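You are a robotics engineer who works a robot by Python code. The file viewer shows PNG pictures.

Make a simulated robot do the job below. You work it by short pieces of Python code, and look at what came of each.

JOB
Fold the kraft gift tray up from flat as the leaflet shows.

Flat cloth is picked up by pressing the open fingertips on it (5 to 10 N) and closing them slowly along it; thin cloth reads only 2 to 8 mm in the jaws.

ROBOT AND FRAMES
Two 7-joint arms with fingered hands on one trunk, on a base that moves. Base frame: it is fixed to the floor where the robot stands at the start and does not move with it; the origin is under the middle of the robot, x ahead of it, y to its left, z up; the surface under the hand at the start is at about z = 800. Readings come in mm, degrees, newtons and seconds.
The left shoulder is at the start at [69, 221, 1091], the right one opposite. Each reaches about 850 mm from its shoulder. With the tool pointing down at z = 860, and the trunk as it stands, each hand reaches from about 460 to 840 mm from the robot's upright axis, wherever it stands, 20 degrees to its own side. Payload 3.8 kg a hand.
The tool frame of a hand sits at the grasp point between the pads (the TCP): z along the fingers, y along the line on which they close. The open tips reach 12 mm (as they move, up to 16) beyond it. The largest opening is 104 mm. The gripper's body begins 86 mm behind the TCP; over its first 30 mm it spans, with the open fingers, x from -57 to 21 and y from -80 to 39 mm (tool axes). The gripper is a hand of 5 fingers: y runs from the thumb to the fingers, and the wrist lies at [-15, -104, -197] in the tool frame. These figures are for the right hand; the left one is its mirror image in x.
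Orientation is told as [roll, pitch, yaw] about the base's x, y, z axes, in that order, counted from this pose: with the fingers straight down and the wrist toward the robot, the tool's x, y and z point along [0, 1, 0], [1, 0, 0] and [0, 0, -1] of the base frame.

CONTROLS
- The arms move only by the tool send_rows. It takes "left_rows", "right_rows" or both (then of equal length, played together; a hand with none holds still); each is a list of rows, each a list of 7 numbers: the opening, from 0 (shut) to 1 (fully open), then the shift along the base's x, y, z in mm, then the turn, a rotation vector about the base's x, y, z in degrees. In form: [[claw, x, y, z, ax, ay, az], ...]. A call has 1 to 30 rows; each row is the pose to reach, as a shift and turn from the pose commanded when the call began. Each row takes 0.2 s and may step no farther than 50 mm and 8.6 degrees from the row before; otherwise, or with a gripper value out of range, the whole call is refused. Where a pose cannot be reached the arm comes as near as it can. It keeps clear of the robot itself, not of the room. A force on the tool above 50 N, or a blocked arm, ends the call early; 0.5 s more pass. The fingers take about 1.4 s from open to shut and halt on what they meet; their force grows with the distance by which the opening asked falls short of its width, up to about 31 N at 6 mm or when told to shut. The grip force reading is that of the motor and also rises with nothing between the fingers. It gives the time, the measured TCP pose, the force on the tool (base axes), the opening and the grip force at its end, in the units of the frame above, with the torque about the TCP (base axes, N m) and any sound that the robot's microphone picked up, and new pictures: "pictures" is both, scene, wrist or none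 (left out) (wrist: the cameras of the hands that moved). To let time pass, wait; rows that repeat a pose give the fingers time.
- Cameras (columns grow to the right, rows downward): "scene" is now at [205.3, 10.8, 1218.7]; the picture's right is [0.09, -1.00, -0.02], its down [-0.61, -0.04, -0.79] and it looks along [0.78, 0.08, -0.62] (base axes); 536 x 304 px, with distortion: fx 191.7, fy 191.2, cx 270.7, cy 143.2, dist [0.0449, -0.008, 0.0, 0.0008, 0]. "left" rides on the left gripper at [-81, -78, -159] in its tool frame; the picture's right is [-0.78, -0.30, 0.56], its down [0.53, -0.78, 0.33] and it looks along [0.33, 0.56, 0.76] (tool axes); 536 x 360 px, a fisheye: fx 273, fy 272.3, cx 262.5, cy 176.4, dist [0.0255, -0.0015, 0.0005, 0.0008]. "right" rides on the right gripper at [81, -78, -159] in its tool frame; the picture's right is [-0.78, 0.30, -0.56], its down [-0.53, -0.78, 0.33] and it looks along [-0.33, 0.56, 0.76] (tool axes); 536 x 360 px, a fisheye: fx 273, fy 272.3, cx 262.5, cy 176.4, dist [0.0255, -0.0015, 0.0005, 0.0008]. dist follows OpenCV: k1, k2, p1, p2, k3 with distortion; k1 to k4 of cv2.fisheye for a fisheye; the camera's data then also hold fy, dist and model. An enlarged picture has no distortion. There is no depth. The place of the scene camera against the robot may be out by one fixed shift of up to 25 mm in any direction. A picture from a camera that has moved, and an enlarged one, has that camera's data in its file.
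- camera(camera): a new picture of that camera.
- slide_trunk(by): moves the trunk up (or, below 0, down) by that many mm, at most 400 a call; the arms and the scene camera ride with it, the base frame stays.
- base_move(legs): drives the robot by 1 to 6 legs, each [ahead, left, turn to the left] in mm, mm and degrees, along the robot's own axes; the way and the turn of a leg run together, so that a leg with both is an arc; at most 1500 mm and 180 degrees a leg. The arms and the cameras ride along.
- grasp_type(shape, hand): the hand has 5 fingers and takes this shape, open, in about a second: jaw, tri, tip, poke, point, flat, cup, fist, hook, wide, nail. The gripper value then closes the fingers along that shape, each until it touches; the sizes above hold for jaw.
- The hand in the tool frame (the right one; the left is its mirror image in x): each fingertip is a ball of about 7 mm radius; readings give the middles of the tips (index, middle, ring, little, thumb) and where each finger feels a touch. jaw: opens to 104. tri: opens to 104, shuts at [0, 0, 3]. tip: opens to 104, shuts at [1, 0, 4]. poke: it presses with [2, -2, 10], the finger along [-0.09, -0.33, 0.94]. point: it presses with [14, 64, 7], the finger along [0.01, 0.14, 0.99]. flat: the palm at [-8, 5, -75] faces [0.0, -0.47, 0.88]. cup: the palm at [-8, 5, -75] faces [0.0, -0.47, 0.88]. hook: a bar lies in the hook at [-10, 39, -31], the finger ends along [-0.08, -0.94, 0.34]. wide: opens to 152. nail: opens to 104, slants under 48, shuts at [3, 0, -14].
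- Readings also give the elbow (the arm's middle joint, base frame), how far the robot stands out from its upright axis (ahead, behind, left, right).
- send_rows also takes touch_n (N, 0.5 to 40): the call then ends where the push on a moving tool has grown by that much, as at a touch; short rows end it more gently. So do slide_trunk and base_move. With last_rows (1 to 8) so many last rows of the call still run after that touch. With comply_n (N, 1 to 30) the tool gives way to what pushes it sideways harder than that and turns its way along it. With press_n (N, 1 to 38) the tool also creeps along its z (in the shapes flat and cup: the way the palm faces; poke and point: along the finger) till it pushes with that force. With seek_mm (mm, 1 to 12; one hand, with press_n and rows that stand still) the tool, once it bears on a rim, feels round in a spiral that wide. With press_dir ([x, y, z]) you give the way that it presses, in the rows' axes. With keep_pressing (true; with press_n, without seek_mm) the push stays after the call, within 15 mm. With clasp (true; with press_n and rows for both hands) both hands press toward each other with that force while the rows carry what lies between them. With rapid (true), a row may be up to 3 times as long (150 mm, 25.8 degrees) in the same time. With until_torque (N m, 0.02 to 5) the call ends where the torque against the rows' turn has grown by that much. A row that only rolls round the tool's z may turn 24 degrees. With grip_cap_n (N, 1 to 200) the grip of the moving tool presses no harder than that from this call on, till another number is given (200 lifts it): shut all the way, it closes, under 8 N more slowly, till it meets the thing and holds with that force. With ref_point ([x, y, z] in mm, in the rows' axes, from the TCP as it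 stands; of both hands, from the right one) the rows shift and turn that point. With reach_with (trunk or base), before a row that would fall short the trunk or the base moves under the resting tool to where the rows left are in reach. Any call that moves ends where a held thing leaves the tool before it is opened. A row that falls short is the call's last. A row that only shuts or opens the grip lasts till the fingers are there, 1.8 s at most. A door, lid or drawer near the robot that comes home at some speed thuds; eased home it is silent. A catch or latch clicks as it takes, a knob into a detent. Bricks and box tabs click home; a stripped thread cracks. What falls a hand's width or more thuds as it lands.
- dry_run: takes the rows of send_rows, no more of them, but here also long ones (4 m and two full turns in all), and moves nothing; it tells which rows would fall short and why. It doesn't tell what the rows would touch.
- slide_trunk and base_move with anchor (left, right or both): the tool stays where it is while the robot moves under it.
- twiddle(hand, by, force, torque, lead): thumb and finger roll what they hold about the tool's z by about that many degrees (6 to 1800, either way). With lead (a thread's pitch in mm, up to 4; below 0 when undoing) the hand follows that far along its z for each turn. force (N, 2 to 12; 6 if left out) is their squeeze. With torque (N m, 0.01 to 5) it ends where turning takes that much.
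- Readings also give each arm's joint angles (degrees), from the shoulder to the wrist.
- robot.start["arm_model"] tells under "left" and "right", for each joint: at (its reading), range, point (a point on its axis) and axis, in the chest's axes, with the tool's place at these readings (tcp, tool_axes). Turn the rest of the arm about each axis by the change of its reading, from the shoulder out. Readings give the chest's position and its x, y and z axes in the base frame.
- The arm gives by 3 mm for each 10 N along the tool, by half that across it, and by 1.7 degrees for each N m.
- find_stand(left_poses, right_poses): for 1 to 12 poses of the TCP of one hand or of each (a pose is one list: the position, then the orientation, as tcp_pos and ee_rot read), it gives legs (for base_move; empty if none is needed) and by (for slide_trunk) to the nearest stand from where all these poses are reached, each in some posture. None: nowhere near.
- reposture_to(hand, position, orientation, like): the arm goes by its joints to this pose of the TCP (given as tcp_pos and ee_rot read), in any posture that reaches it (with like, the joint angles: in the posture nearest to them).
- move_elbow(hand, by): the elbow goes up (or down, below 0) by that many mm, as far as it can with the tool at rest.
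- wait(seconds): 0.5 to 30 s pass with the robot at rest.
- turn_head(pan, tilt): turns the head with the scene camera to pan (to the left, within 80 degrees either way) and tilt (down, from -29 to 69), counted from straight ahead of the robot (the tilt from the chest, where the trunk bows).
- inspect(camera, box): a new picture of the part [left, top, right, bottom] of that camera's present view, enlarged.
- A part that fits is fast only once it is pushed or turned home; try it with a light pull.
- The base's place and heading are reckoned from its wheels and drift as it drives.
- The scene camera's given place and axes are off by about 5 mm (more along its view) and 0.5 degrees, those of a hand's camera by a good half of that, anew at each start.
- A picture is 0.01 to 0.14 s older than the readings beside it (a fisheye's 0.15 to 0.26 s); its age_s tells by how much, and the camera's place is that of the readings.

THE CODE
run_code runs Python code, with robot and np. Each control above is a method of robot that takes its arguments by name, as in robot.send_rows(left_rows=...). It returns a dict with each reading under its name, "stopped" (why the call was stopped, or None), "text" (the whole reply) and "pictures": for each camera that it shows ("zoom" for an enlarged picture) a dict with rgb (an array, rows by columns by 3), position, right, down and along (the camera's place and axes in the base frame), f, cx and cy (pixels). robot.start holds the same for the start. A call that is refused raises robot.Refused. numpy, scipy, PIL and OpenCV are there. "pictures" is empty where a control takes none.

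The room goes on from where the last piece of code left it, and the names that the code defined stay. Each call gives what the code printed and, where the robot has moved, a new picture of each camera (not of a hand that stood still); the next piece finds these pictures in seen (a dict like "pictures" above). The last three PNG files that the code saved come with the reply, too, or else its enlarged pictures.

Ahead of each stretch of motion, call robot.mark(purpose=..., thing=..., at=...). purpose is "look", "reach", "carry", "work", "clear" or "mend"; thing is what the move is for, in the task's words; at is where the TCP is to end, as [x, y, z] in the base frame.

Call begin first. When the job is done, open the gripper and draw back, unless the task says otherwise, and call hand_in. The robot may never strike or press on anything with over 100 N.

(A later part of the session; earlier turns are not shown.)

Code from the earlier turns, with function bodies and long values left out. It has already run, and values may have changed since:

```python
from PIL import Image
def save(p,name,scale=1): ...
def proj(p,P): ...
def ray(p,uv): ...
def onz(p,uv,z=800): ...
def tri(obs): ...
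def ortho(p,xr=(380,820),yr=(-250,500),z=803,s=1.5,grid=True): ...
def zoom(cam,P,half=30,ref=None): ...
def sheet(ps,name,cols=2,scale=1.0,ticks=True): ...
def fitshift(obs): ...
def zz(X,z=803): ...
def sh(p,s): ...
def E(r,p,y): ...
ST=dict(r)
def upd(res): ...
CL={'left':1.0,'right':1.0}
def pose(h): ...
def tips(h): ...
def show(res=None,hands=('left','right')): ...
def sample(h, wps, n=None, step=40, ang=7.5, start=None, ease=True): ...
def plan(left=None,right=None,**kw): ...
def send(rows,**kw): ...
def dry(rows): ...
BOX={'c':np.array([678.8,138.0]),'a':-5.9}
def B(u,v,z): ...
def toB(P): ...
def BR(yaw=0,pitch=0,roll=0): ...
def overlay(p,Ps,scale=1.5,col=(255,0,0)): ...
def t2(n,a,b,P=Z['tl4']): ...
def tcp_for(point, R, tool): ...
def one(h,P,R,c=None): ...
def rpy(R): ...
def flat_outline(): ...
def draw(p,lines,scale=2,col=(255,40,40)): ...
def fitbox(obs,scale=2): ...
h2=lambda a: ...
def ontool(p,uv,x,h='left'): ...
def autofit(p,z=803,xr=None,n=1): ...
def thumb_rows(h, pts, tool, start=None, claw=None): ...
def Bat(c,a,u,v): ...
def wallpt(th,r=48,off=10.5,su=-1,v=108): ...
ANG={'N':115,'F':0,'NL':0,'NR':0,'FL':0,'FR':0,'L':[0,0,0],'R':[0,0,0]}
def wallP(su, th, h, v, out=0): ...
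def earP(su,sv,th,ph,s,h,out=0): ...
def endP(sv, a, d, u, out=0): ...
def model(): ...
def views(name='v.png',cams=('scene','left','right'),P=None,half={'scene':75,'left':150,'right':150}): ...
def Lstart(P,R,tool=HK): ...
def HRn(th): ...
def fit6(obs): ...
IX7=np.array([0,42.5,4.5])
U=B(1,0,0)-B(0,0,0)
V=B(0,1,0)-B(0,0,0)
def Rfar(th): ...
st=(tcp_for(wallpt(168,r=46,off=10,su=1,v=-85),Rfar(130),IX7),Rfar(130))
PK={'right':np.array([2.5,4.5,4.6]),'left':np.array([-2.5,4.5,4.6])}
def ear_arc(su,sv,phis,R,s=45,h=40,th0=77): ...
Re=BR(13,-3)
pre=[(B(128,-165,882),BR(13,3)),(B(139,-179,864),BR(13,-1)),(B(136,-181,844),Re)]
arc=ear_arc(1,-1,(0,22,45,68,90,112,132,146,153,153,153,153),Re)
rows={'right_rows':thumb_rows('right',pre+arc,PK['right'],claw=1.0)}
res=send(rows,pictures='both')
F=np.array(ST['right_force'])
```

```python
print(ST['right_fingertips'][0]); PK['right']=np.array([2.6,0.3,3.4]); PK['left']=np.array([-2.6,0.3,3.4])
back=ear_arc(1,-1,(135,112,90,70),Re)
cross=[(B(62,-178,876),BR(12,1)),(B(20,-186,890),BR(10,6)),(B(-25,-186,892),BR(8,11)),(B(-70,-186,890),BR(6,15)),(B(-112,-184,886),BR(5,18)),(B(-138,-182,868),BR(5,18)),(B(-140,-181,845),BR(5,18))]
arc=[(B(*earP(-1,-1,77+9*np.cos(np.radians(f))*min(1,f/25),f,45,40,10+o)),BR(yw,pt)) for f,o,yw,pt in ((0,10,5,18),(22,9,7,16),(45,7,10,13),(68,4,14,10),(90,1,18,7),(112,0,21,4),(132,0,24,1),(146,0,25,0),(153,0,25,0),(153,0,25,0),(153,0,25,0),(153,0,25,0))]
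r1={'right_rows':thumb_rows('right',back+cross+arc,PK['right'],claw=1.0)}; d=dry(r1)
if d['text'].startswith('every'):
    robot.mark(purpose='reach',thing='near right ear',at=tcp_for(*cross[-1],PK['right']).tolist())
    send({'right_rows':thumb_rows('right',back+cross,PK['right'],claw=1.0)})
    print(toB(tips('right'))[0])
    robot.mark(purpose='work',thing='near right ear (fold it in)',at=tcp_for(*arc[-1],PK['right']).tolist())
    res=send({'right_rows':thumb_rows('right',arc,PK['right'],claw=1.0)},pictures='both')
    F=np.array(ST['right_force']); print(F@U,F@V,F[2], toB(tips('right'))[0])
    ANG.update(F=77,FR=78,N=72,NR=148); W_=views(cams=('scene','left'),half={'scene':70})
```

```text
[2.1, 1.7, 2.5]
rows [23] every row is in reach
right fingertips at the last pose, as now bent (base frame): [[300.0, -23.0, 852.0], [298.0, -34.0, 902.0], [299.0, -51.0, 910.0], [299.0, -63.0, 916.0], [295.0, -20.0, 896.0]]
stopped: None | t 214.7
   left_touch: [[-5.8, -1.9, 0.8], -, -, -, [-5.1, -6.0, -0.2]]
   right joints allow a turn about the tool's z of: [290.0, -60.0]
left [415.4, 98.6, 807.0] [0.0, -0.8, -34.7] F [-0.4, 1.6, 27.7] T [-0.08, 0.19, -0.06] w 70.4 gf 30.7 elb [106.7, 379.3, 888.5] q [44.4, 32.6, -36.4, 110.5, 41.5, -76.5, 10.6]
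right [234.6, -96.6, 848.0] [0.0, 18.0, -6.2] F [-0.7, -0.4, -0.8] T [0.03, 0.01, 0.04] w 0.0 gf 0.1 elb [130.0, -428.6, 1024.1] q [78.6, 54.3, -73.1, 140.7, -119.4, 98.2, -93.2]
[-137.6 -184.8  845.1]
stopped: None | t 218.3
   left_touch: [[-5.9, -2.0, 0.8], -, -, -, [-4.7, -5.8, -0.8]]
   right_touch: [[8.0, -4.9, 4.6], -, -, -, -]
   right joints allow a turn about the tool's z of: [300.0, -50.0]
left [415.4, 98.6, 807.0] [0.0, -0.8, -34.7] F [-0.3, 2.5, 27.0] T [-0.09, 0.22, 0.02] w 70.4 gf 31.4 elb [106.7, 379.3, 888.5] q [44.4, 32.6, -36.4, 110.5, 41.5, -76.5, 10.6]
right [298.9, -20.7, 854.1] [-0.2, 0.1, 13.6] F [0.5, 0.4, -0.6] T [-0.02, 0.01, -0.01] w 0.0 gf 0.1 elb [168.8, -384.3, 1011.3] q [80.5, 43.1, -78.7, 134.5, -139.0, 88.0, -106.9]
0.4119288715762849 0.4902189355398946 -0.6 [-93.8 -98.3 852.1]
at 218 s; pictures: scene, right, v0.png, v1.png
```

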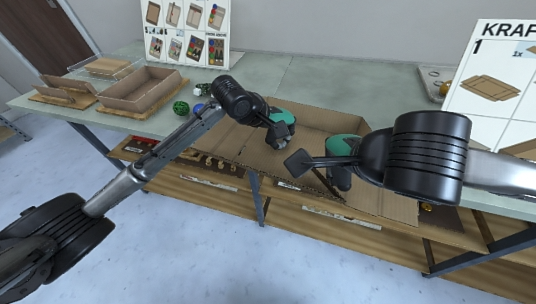

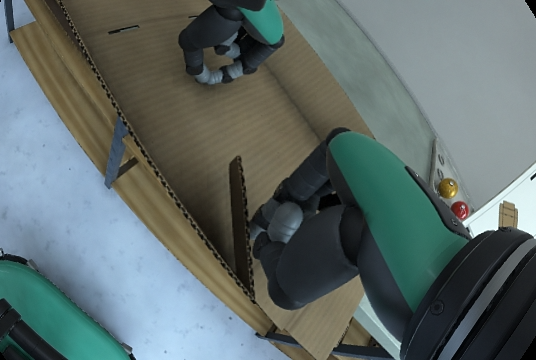

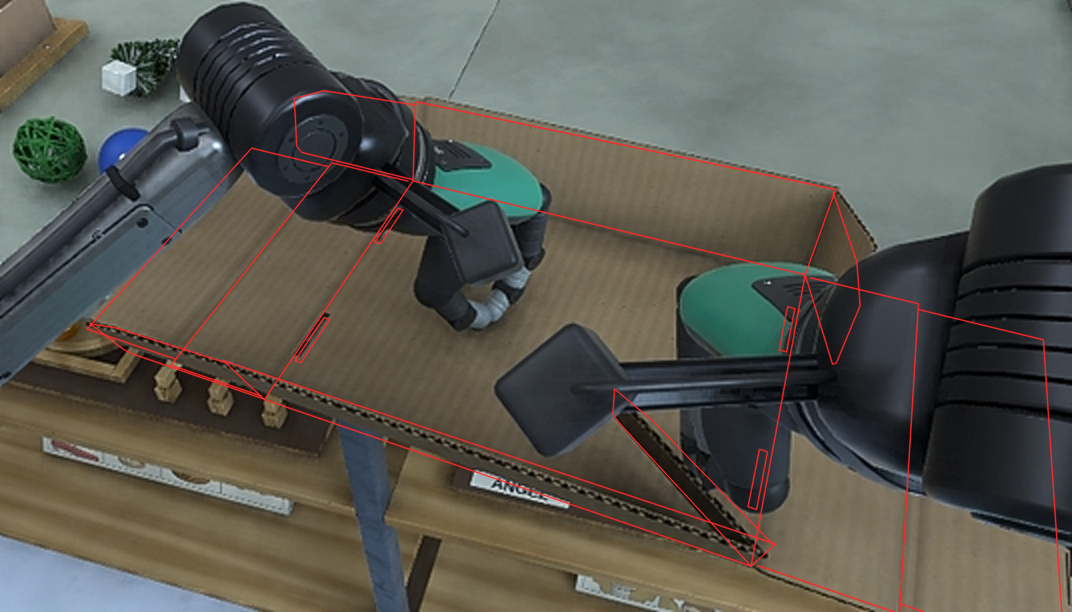

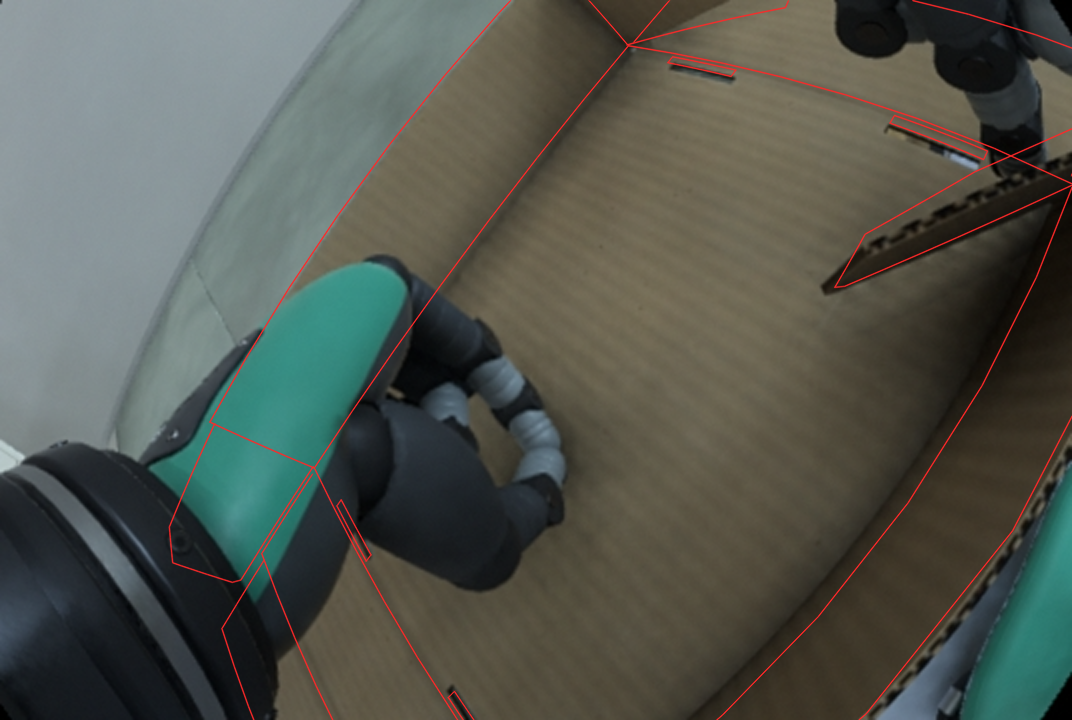

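```python
robot.mark(purpose='clear',thing='near right ear',at=B(-70,-170,885).tolist())
backN=[(B(*earP(-1,-1,77,f,45,h,10)),BR(25,0)) for f,h in ((135,40),(112,40),(90,41),(68,44),(58,58))]
send({'right_rows':thumb_rows('right',backN,PK['right'],claw=1.0)})
pL,QL=pose('left'); stL=(pL+[0,-2,-13],E(0,0.2,-34.6)); pR,QR=pose('right')
Rh_=BR(25,0)
wL=[(pL+[0,2,25],BR(-23,0),0.56),(B(35,95,880),BR(-19,0),0.6),(B(110,160,897),BR(-13,0),0.6)]
wR=[(pR+[6,2,28],Rh_,1.0),(B(-25,-105,895),Rh_,1.0),(B(2,-45,865),Rh_,1.0),(tcp_for(B(5,-28,815),Rh_,PK['right']),Rh_,1.0)]
n=len(sample('right',wR,step=30))
rows={'left_rows':sample('left',wL,n=n-2,start=stL,step=30),'right_rows':sample('right',wR,n=n,step=30)}
rows['left_rows']+= [rows['left_rows'][-1]]*2
d=dry(rows)
if d['text'].startswith('every'):
    robot.mark(purpose='reach',thing='far left ear (left hand), tray floor (right hand)',at=wL[-1][0].tolist())
    send(rows)
    res=upd(robot.grasp_type(shape='poke',hand='left')); CL['left']=1.0
    robot.mark(purpose='work',thing='tray floor (hold it down)',at=B(5,-28,812).tolist())
    res=send({'right_rows':[[1,0,0,-z,0,0,0] for z in (3,5,6,6,6)]},press_n=15,press_dir=[0,0,-1],keep_pressing=True)
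    print(toB(tips('right'))[0],toB(tips('left'))[0],ST['left_fingertips'][0])
    ANG.update(F=77,FR=70,N=75,NR=72); W_=views(half={'scene':70})
```

```text
stopped: None | t 219.7
   left_touch: [[-6.2, -2.0, 0.5], -, -, -, [-5.2, -5.9, 0.3]]
   right joints allow a turn about the tool's z of: [300.0, -40.0]
left [415.4, 98.6, 807.0] [0.0, -0.8, -34.7] F [0.1, 1.7, 28.0] T [-0.09, 0.16, -0.03] w 70.4 gf 31.1 elb [106.7, 379.3, 888.5] q [44.3, 32.6, -36.4, 110.5, 41.5, -76.5, 10.6]
right [290.7, -89.9, 872.4] [0.3, -0.2, 13.7] F [-0.2, 0.4, -0.7] T [-0.04, -0.01, 0.0] w 0.0 gf 0.0 elb [105.3, -446.0, 1038.2] q [80.2, 60.6, -74.0, 142.5, -132.7, 81.0, -112.9]
rows [9, 9] every row is in reach
left fingertips at the last pose, as now bent (base frame): [[544.0, 194.0, 898.0], [547.0, 207.0, 952.0], [551.0, 222.0, 959.0], [555.0, 234.0, 965.0], [536.0, 200.0, 899.0]]
right fingertips at the last pose, as now bent (base frame): [[407.0, 30.0, 815.0], [405.0, 18.0, 865.0], [406.0, 2.0, 873.0], [407.0, -11.0, 879.0], [402.0, 33.0, 859.0]]
stopped: None | t 222.7
   left joints allow a turn about the tool's z of: [70.0, -90.0]
   right joints allow a turn about the tool's z of: [310.0, -40.0]
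left [545.5, 198.5, 893.3] [-0.1, -0.3, -24.3] F [0.2, 0.1, -0.1] T [-0.03, -0.02, 0.01] w 62.5 gf 0.1 elb [176.7, 363.9, 954.0] q [65.0, 29.0, -30.3, 82.6, 47.4, -80.8, 0.9]
right [406.4, 25.9, 816.4] [-0.3, 0.5, 13.7] F [0.4, 0.0, -0.4] T [0.0, 0.0, 0.02] w 0.0 gf 0.0 elb [201.1, -324.0, 1004.6] q [81.6, 29.3, -81.3, 107.5, -140.2, 77.3, -114.9]
stopped: None | t 225.8
   right_touch: [[5.3, 1.7, 10.5], -, -, -, -]
   right joints allow a turn about the tool's z of: [170.0, -40.0]
left [545.6, 200.0, 893.9] [-0.1, -0.3, -24.3] F [-0.1, -0.5, 0.1] T [-0.03, -0.01, -0.03] w 0.0 gf 0.2 elb [177.2, 363.9, 953.5] q [64.9, 29.0, -30.3, 82.6, 47.4, -80.8, 0.9]
right [407.7, 27.3, 813.0] [0.2, -0.6, 13.5] F [2.5, -1.4, 15.4] T [0.09, -0.09, -0.02] w 0.0 gf 0.1 elb [200.8, -324.4, 998.5] q [81.0, 29.6, -81.7, 107.6, -141.7, 76.2, -114.3]
[  3.8 -29.8 810.1] [108.6 162.8 891.2] [-1.9, 0.4, 2.7]
at 226 s; pictures: scene, right, left, v0.png, v1.png, v2.png
```

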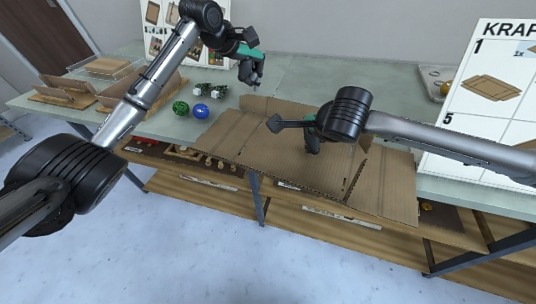

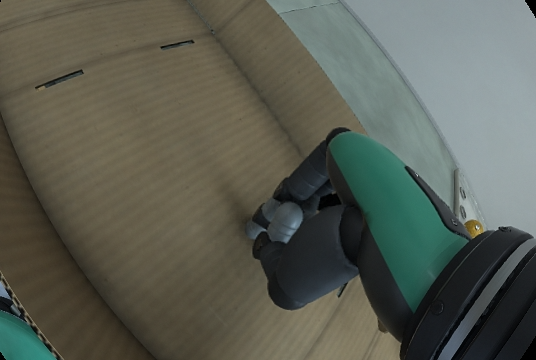

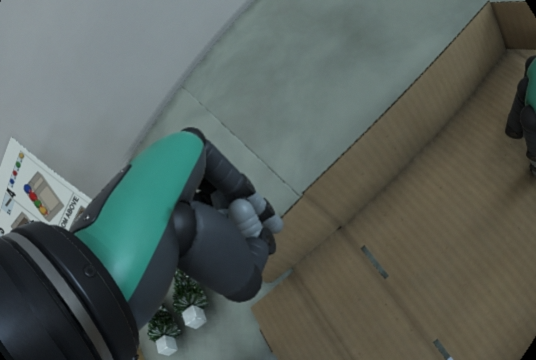

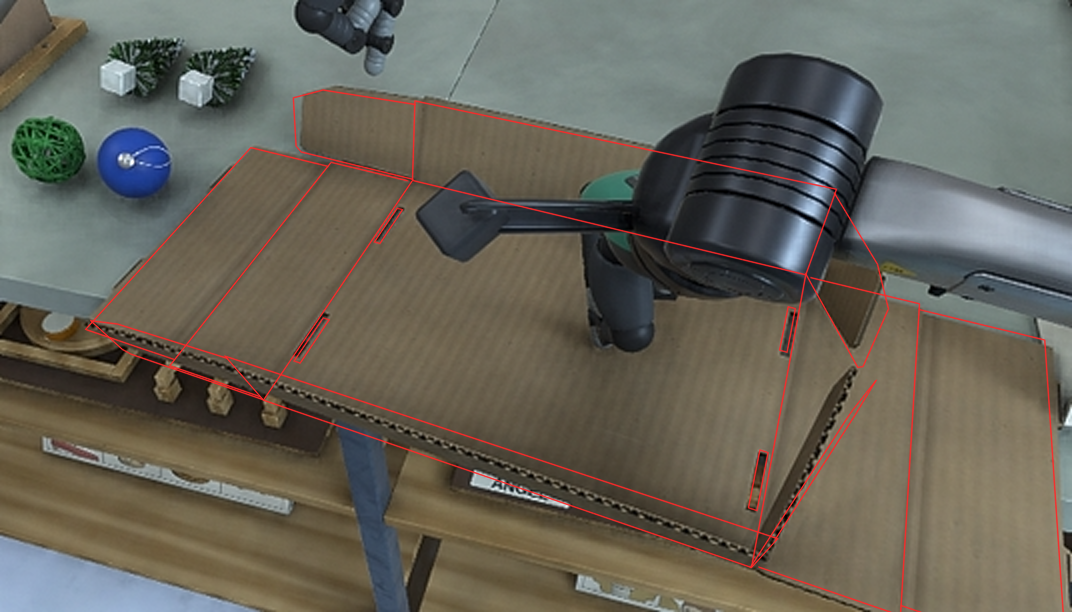

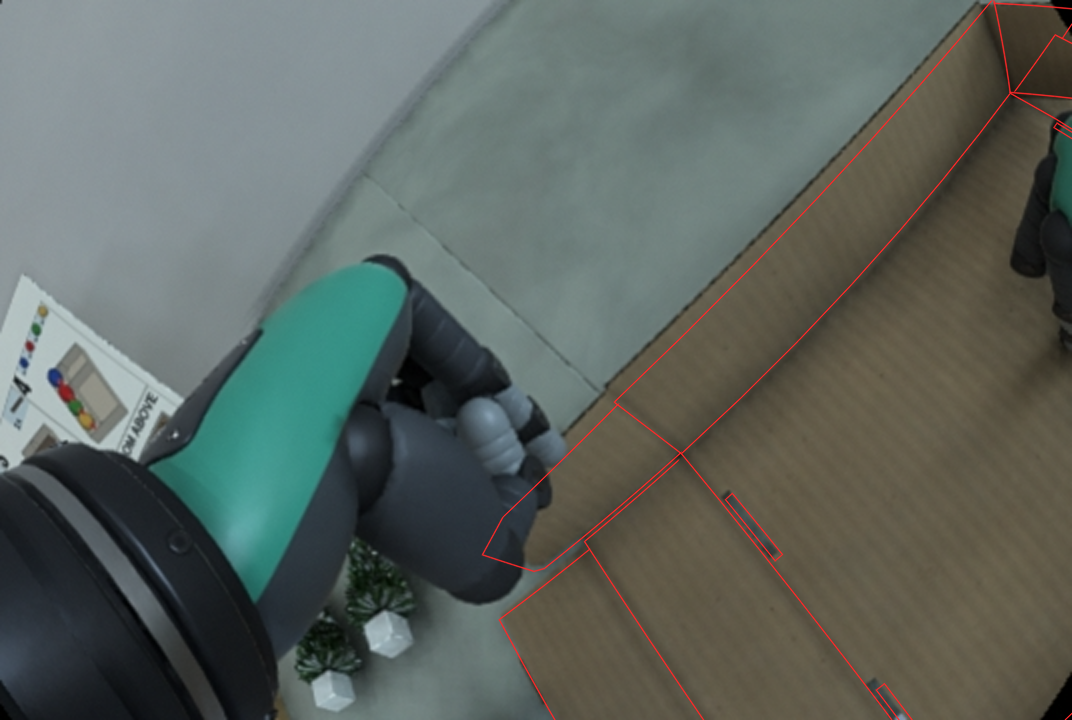

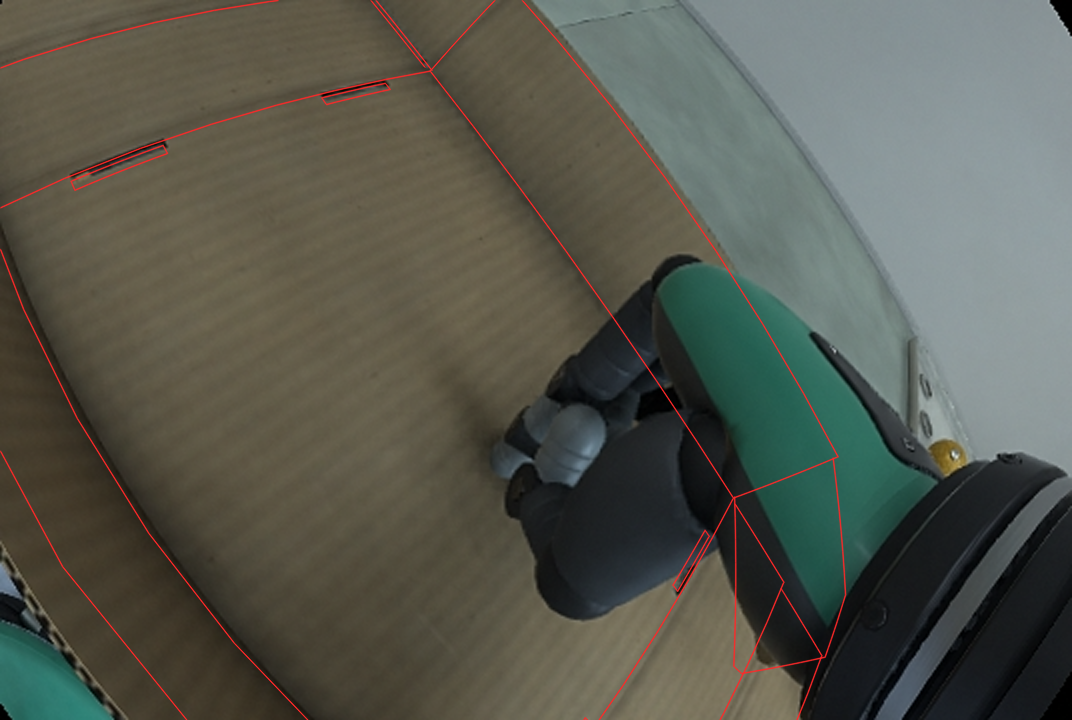

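```python
print(BOX, ANG, PK, CL)
views()
```

```text
{'c': array([406.8,  59.7]), 'a': -11.3} {'N': 75, 'F': 77, 'NL': 0, 'NR': 72, 'FL': 0, 'FR': 70, 'L': [0, 0, 0], 'R': [0, 0, 0]} {'right': array([2.6, 0.3, 3.4]), 'left': array([-2.6,  0.3,  3.4])} {'left': 1.0, 'right': 1}
at 226 s; pictures: v0.png, v1.png, v2.png
```

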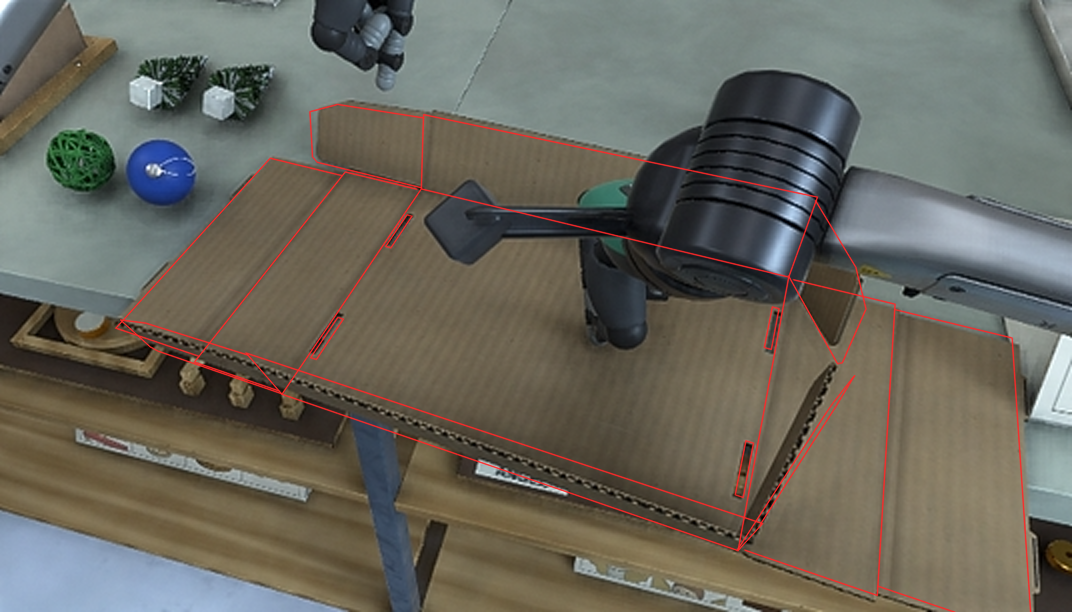

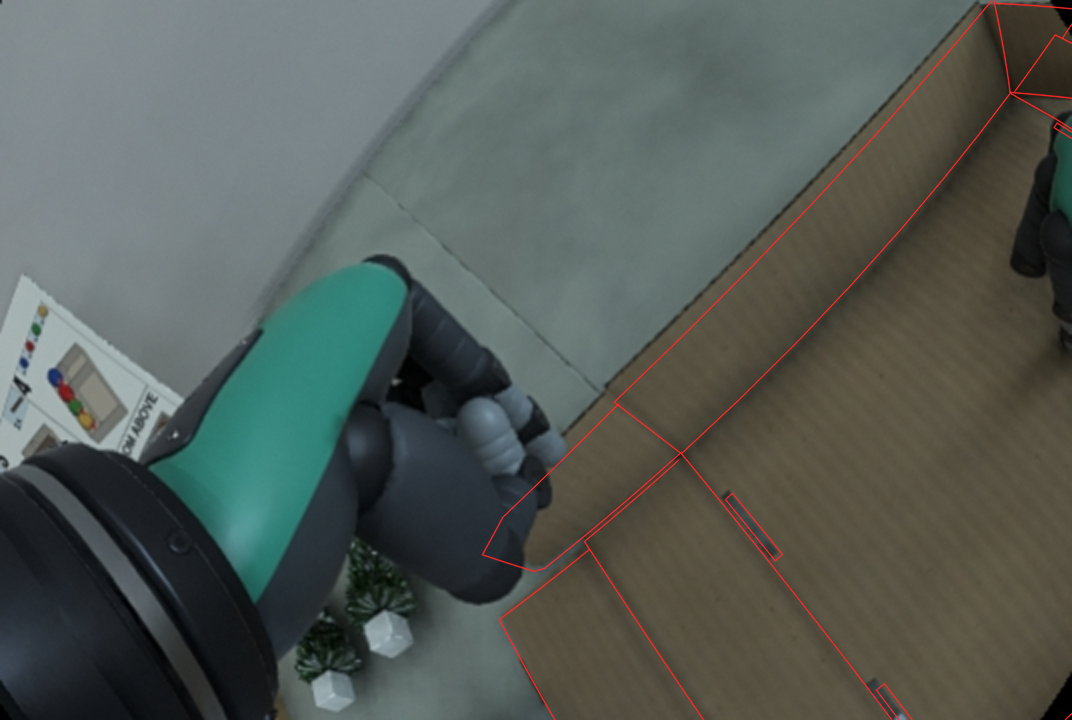

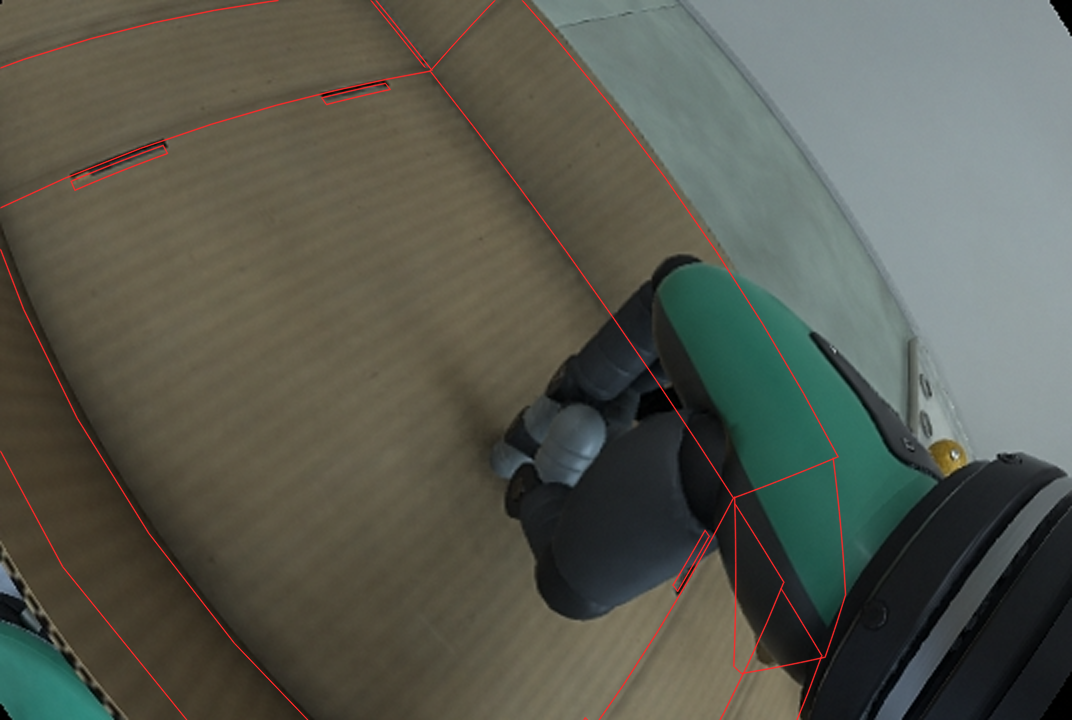

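```python
show()
```

```text
left [545.6, 200.0, 893.9] [-0.1, -0.3, -24.3] F [-0.1, -0.5, 0.1] T [-0.03, -0.01, -0.03] w 0.0 gf 0.2 elb [177.2, 363.9, 953.5] q [64.9, 29.0, -30.3, 82.6, 47.4, -80.8, 0.9]
right [407.7, 27.3, 813.0] [0.2, -0.6, 13.5] F [2.5, -1.4, 15.4] T [0.09, -0.09, -0.02] w 0.0 gf 0.1 elb [200.8, -324.4, 998.5] q [81.0, 29.6, -81.7, 107.6, -141.7, 76.2, -114.3]
at 226 s; pictures: none, as the robot has not moved
```

```python
Rl=BR(-13,-3)
pre=[(B(128,168,882),Rl),(B(141,179,864),Rl),(B(137,181,844),Rl)]
arc=ear_arc(1,1,(0,22,45,68,90,112,132,146,153,153,153,153),Rl)
back=ear_arc(1,1,(135,112,90,70),Rl)
for P,_ in pre+arc+back: print(toB(P).round(1))
pts=pre+arc+back
rows={'left_rows':thumb_rows('left',pts,PK['left'])}
d=dry(rows)
```

```text
[128. 168. 882.]
[141. 179. 864.]
[137. 181. 844.]
[123.2 180.5 839.7]
[100.9 181.  843.6]
[ 84.5 174.4 845.6]
[ 73.7 161.6 848.8]
[ 69.7 145.5 852.1]
[ 72.1 127.9 854.2]
[ 79.6 112.8 853.9]
[ 87.1 103.8 852.2]
[ 91.5  99.9 850.9]
[ 91.5  99.9 850.9]
[ 91.5  99.9 850.9]
[ 91.5  99.9 850.9]
[ 81.1 110.8 853.6]
[ 72.1 127.9 854.2]
[ 69.7 145.5 852.1]
[ 73.1 160.3 849.1]
rows [19] every row is in reach
left fingertips at the last pose, as now bent (base frame): [[509.0, 201.0, 850.0], [509.0, 213.0, 899.0], [511.0, 230.0, 907.0], [515.0, 241.0, 914.0], [503.0, 200.0, 893.0]]
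at 226 s; pictures: scene
```

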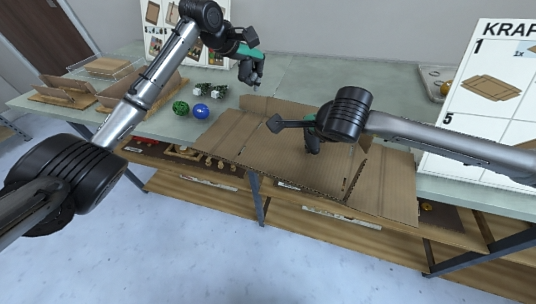

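```python
cross=[(B(66,176,872),BR(-12,-1)),(B(40,185,890),BR(-10,3)),(B(-4,186,893),BR(-8,8)),(B(-50,186,893),BR(-6,13)),(B(-94,185,892),BR(-5,17)),(B(-124,183,889),BR(-5,18))]
pts=pre+arc+back+cross
rows={'left_rows':thumb_rows('left',pts,PK['left'])}
d=robot.dry_run(**rows); print(d['text'])
if 'every row is in reach' in d['text']:
    robot.mark(purpose='work',thing='far-left ear of the kraft gift tray',at=list(tcp_for(*arc[-1],PK['left'])))
    res=send(rows)
    ANG['FL']=70
    views()
```

```text
every row is in reach
left fingertips at the last pose, as now bent (base frame): [[320.0, 262.0, 889.0], [336.0, 269.0, 938.0], [339.0, 285.0, 947.0], [343.0, 296.0, 954.0], [330.0, 255.0, 932.0]]
stopped: None | t 231.9
   right_touch: [[4.6, 4.4, 10.8], -, -, -, -]
   left joints allow a turn about the tool's z of: [180.0, -150.0]
left [325.1, 263.5, 893.6] [0.1, 17.9, -16.1] F [-0.2, 0.5, -0.4] T [0.03, 0.0, -0.02] w 0.0 gf 0.1 elb [65.3, 480.1, 971.5] q [46.0, 58.3, -22.1, 123.4, 66.2, -100.0, 26.1]
right [406.5, 26.1, 813.0] [0.1, -0.5, 13.6] F [-1.4, -2.5, 15.0] T [0.06, -0.02, 0.05] w 0.0 gf 0.0 elb [203.3, -324.3, 999.7] q [81.1, 29.6, -81.7, 107.8, -141.5, 76.4, -114.3]
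at 232 s; pictures: scene, left, v0.png, v1.png, v2.png
```

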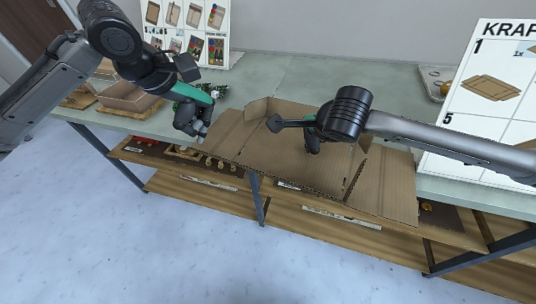

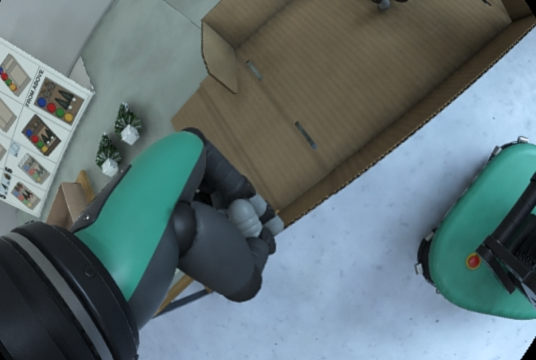

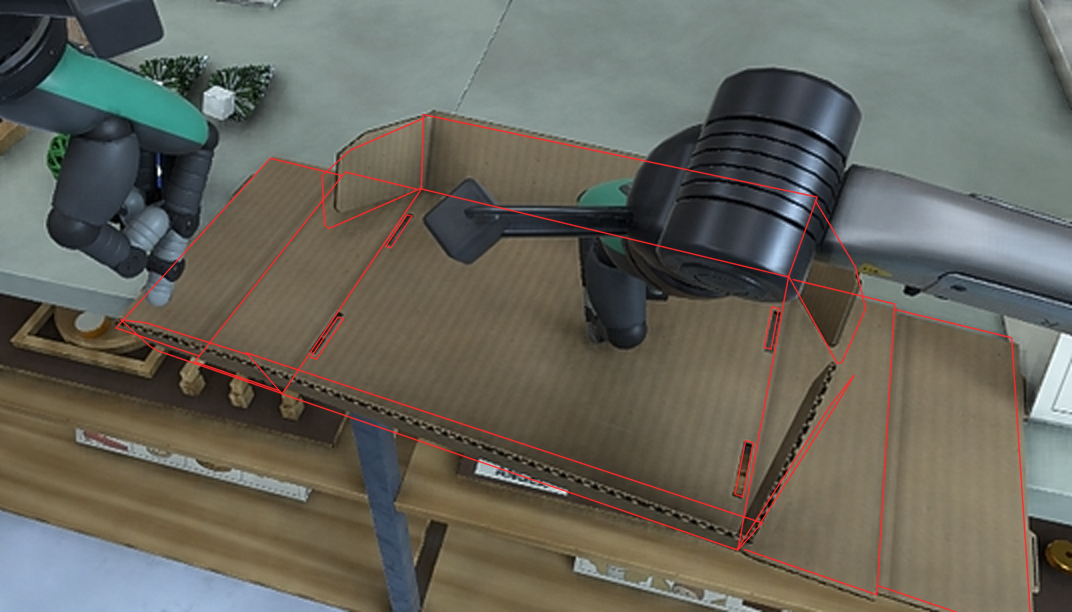

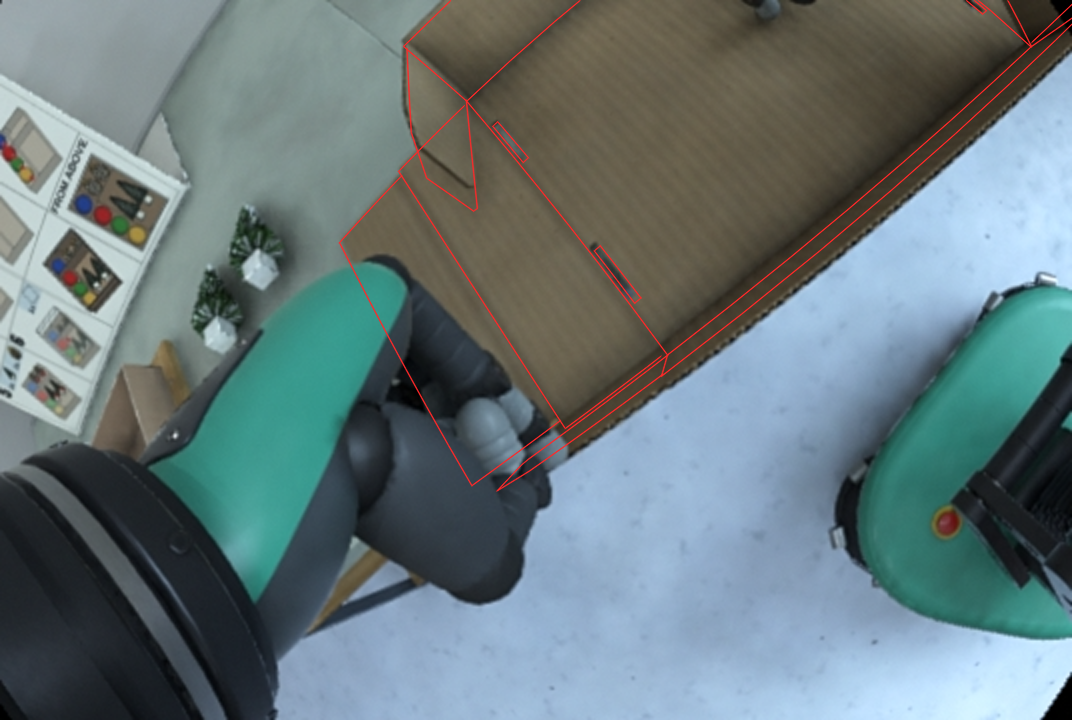

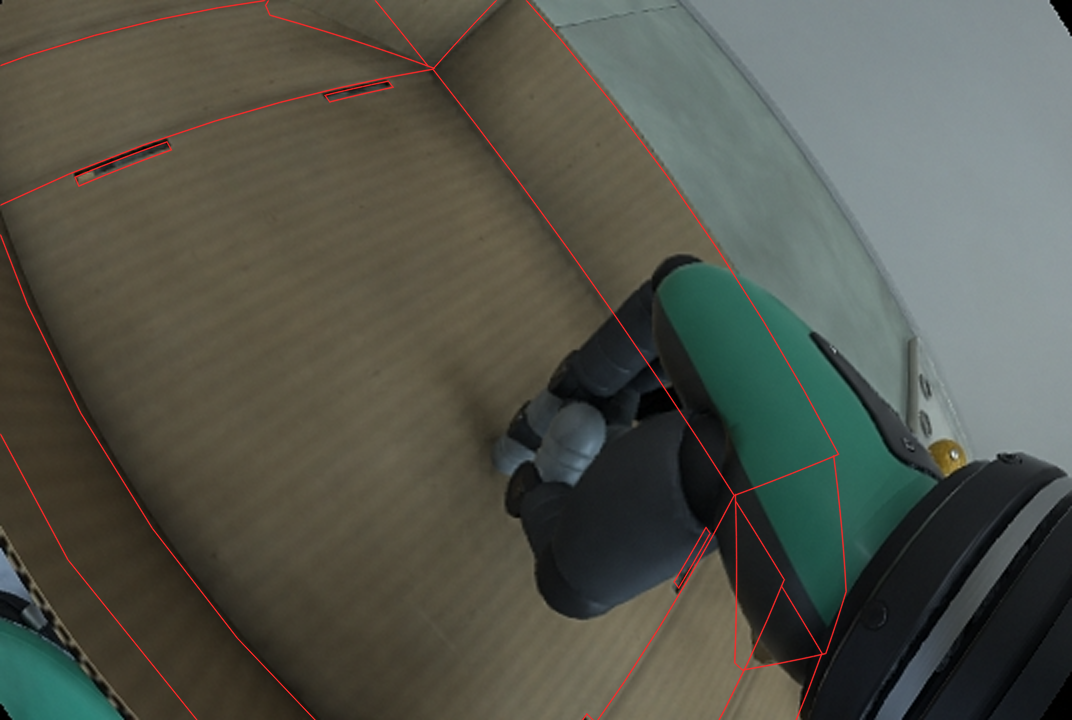

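```python
V_=views()
def px(p,P,sc=2): return ((np.array(proj(p,B(*P)))+.5)*sc-.5).round(0)
for th in (64,67,70,73):
    print('N',th,px(V_['left'],wallP(-1,th,60.5,100)),px(V_['left'],wallP(-1,th,60.5,0)),px(V_['right'],wallP(-1,th,60.5,0)),px(V_['right'],wallP(-1,th,60.5,-30)))
# far-left ear tip
for th in (70,73,77):
  for ph in (70,75,80):
    print(th,ph,px(V_['scene'],earP(1,1,th,ph,95,3)),px(V_['left'],earP(1,1,th,ph,95,3)),px(V_['scene'],wallP(1,th,60.5,136)),px(V_['left'],wallP(1,th,60.5,136)))
ANG.update(N=68,F=73,FL=75,FR=75,NR=80)
for i,c_ in enumerate(('scene','left','right')): Image.fromarray(draw(V_[c_],model(),2)).save(f'v{i}.png')
```

```text
N 64 [753. 342.] [941. 185.] [ 93. 678.] [204. 796.]
N 67 [748. 336.] [937. 178.] [103. 671.] [215. 789.]
N 70 [743. 329.] [932. 172.] [114. 663.] [226. 782.]
N 73 [738. 323.] [928. 165.] [125. 655.] [237. 775.]
70 70 [327. 213.] [463. 200.] [427. 111.] [401.  42.]
70 75 [335. 217.] [474. 192.] [427. 111.] [401.  42.]
70 80 [344. 220.] [486. 184.] [427. 111.] [401.  42.]
73 70 [326. 219.] [468. 204.] [425. 112.] [402.  44.]
73 75 [335. 223.] [480. 197.] [425. 112.] [402.  44.]
73 80 [344. 227.] [492. 189.] [425. 112.] [402.  44.]
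77 70 [327. 227.] [476. 210.] [423. 114.] [403.  46.]
77 75 [335. 231.] [488. 203.] [423. 114.] [403.  46.]
77 80 [344. 235.] [500. 195.] [423. 114.] [403.  46.]
at 232 s; pictures: v0.png, v1.png, v2.png
```

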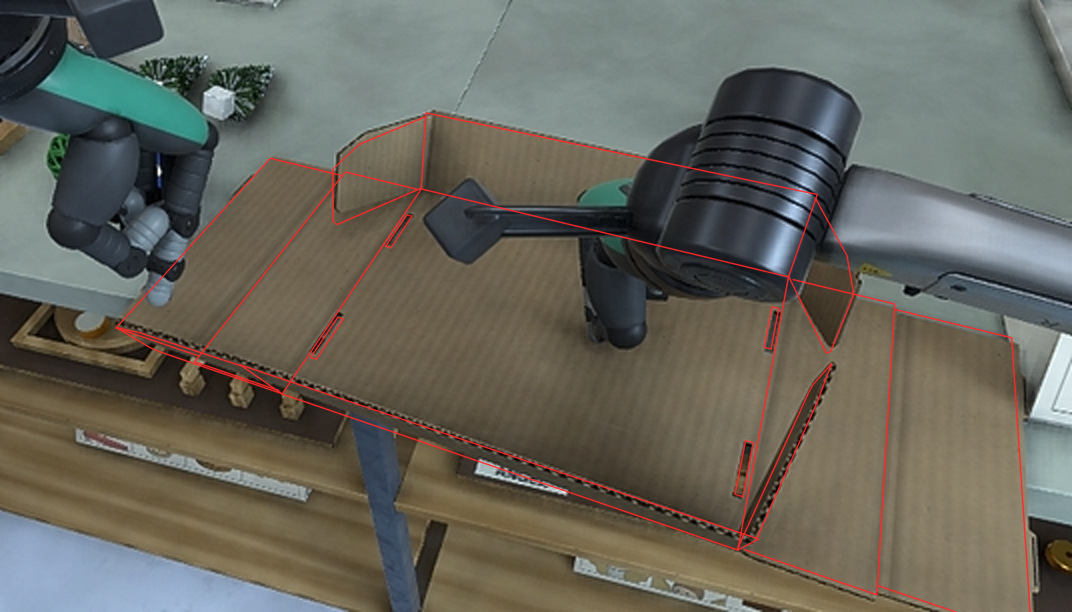

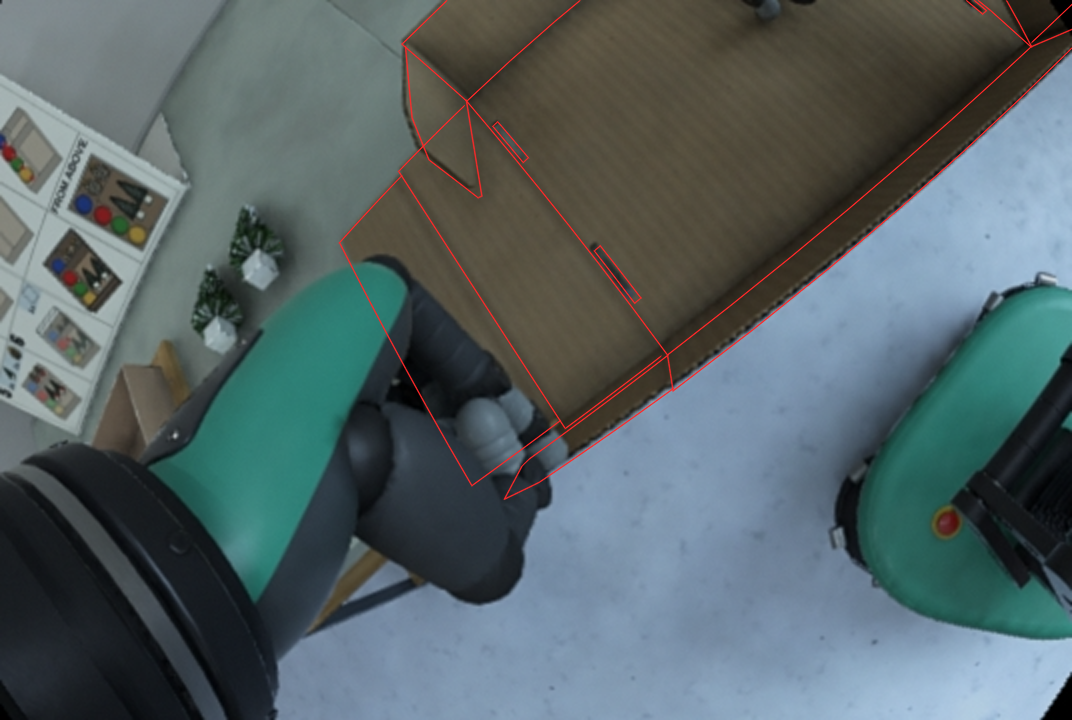

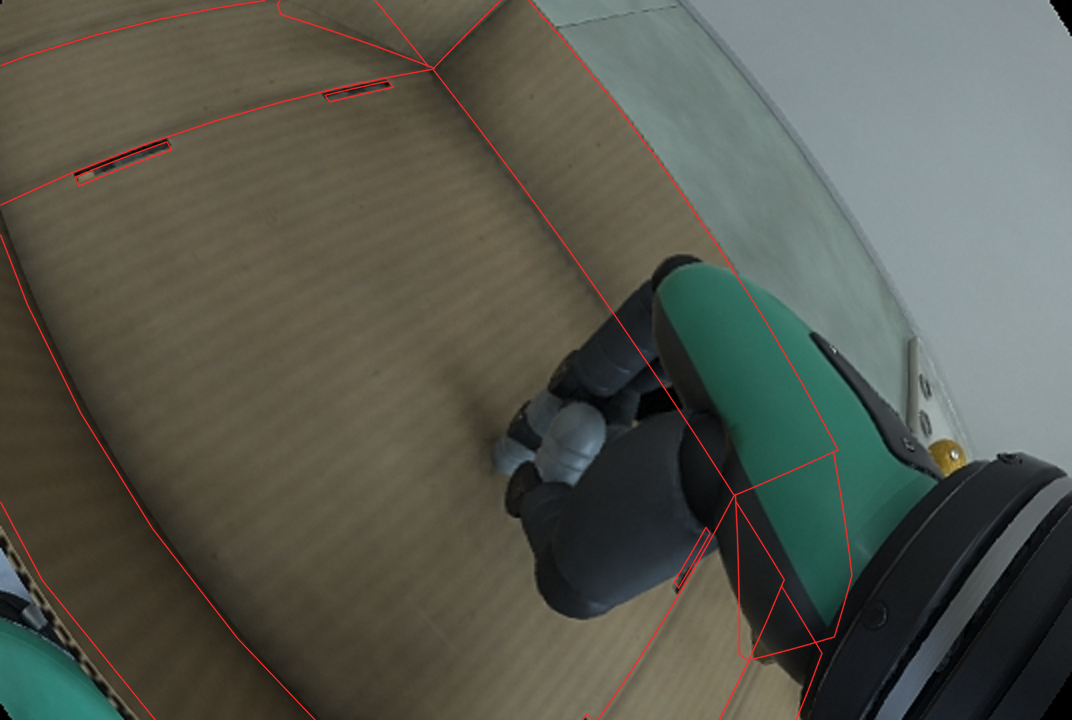

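```python
ANG.update(N=68,F=70)
def near_arc(pt):
    L=[(0,8,5,pt),(22,6,8,pt*0.85),(45,4,11,pt*0.7),(68,2,15,pt*0.5),(90,1,18,pt*0.35),(112,0,21,pt*0.15),(132,0,24,0),(146,0,25,0),(153,0,25,0),(153,0,25,0),(153,0,25,0),(153,0,25,0),(135,0,25,0),(112,0,25,0),(90,1,26,-2),(68,2,28,-5)]
    return [(B(*earP(-1,1,76+9*np.cos(np.radians(f))*min(1,f/25)-(8 if f==0 else 0),f,45,40,10+o)),BR(-y,p)) for f,o,y,p in L]
for pt in (4,8,12):
    pre=[(B(-143,182,874),BR(-5,(18+pt)/2)),(B(-146,181,856),BR(-5,pt+1)),(B(-142,181,841),BR(-5,pt))]
    pts=pre+near_arc(pt)
    rows={'left_rows':thumb_rows('left',pts,PK['left'])}
    d=robot.dry_run(**rows); print(pt,d['text'])
for P,_ in pts: print(toB(P).round(1))
```

```text
4 every row is in reach
left fingertips at the last pose, as now bent (base frame): [[362.0, 236.0, 848.0], [363.0, 249.0, 898.0], [370.0, 264.0, 906.0], [376.0, 274.0, 912.0], [354.0, 237.0, 892.0]]
8 every row is in reach
left fingertips at the last pose, as now bent (base frame): [[362.0, 236.0, 848.0], [363.0, 249.0, 898.0], [370.0, 264.0, 906.0], [376.0, 274.0, 912.0], [354.0, 237.0, 892.0]]
12 every row is in reach
left fingertips at the last pose, as now bent (base frame): [[362.0, 236.0, 848.0], [363.0, 249.0, 898.0], [370.0, 264.0, 906.0], [376.0, 274.0, 912.0], [354.0, 237.0, 892.0]]
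[-143.  182.  874.]
[-146.  181.  856.]
[-142.  181.  841.]
[-136.2  180.5  833.3]
[-107.1  183.2  843. ]
[-88.1 177.2 845.6]
[-75.3 163.5 849.2]
[-70.5 146.5 852.7]
[-73.  127.9 854.8]
[-80.5 112.8 854.3]
[-88.  103.8 852.5]
[-92.3  99.9 851.1]
[-92.3  99.9 851.1]
[-92.3  99.9 851.1]
[-92.3  99.9 851.1]
[-82.  110.8 854. ]
[-73.  127.9 854.8]
[-70.5 146.5 852.7]
[-75.3 163.5 849.2]
at 232 s; pictures: scene
```

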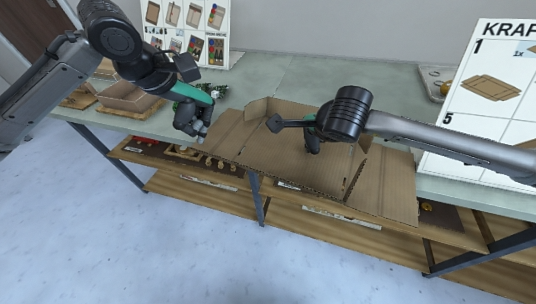

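```python
pre=[(B(-142,182,875),BR(-5,12)),(B(-146,181,857),BR(-5,7)),(B(-140,181,842),BR(-5,5))]
arcN=near_arc(5); arcN[0]=(B(-125,181,839),BR(-6,5))
out=[(B(-79,179,868),BR(-29,-11)),(B(-90,192,886),BR(-30,-18)),(B(-108,203,893),BR(-30,-25)),(B(-124,211,890),BR(-30,-31)),(B(-130,214,887),BR(-30,-34))]
pts=pre+arcN+out
rows={'left_rows':thumb_rows('left',pts,PK['left'])}
d=robot.dry_run(**rows); print(d['text'])
if 'every row is in reach' in d['text']:
    robot.mark(purpose='work',thing='near-left ear of the kraft gift tray',at=list(tcp_for(*arcN[9],PK['left'])))
    res=send(rows)
    ANG['NL']=76
    V_=views()
```

```text
every row is in reach
left fingertips at the last pose, as now bent (base frame): [[318.0, 296.0, 886.0], [302.0, 325.0, 925.0], [307.0, 341.0, 930.0], [312.0, 353.0, 936.0], [295.0, 311.0, 921.0]]
stopped: None | t 237.9
   right_touch: [[5.6, -4.4, 8.3], -, -, -, -]
   left joints allow a turn about the tool's z of: [170.0, -40.0]
left [317.0, 300.6, 888.8] [-0.1, -33.4, -41.1] F [0.5, -0.7, 1.1] T [0.01, 0.03, -0.03] w 0.0 gf 0.2 elb [-135.1, 442.8, 902.9] q [-18.9, 41.3, 35.0, 128.6, 98.1, -53.0, -44.8]
right [409.9, 26.8, 811.0] [0.2, -0.6, 13.5] F [4.1, 0.3, 16.0] T [0.08, 0.03, 0.0] w 0.0 gf 0.0 elb [204.2, -326.4, 1001.4] q [80.6, 29.4, -82.1, 106.7, -142.0, 75.4, -114.4]
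at 238 s; pictures: scene, right, left, v0.png, v1.png, v2.png
```

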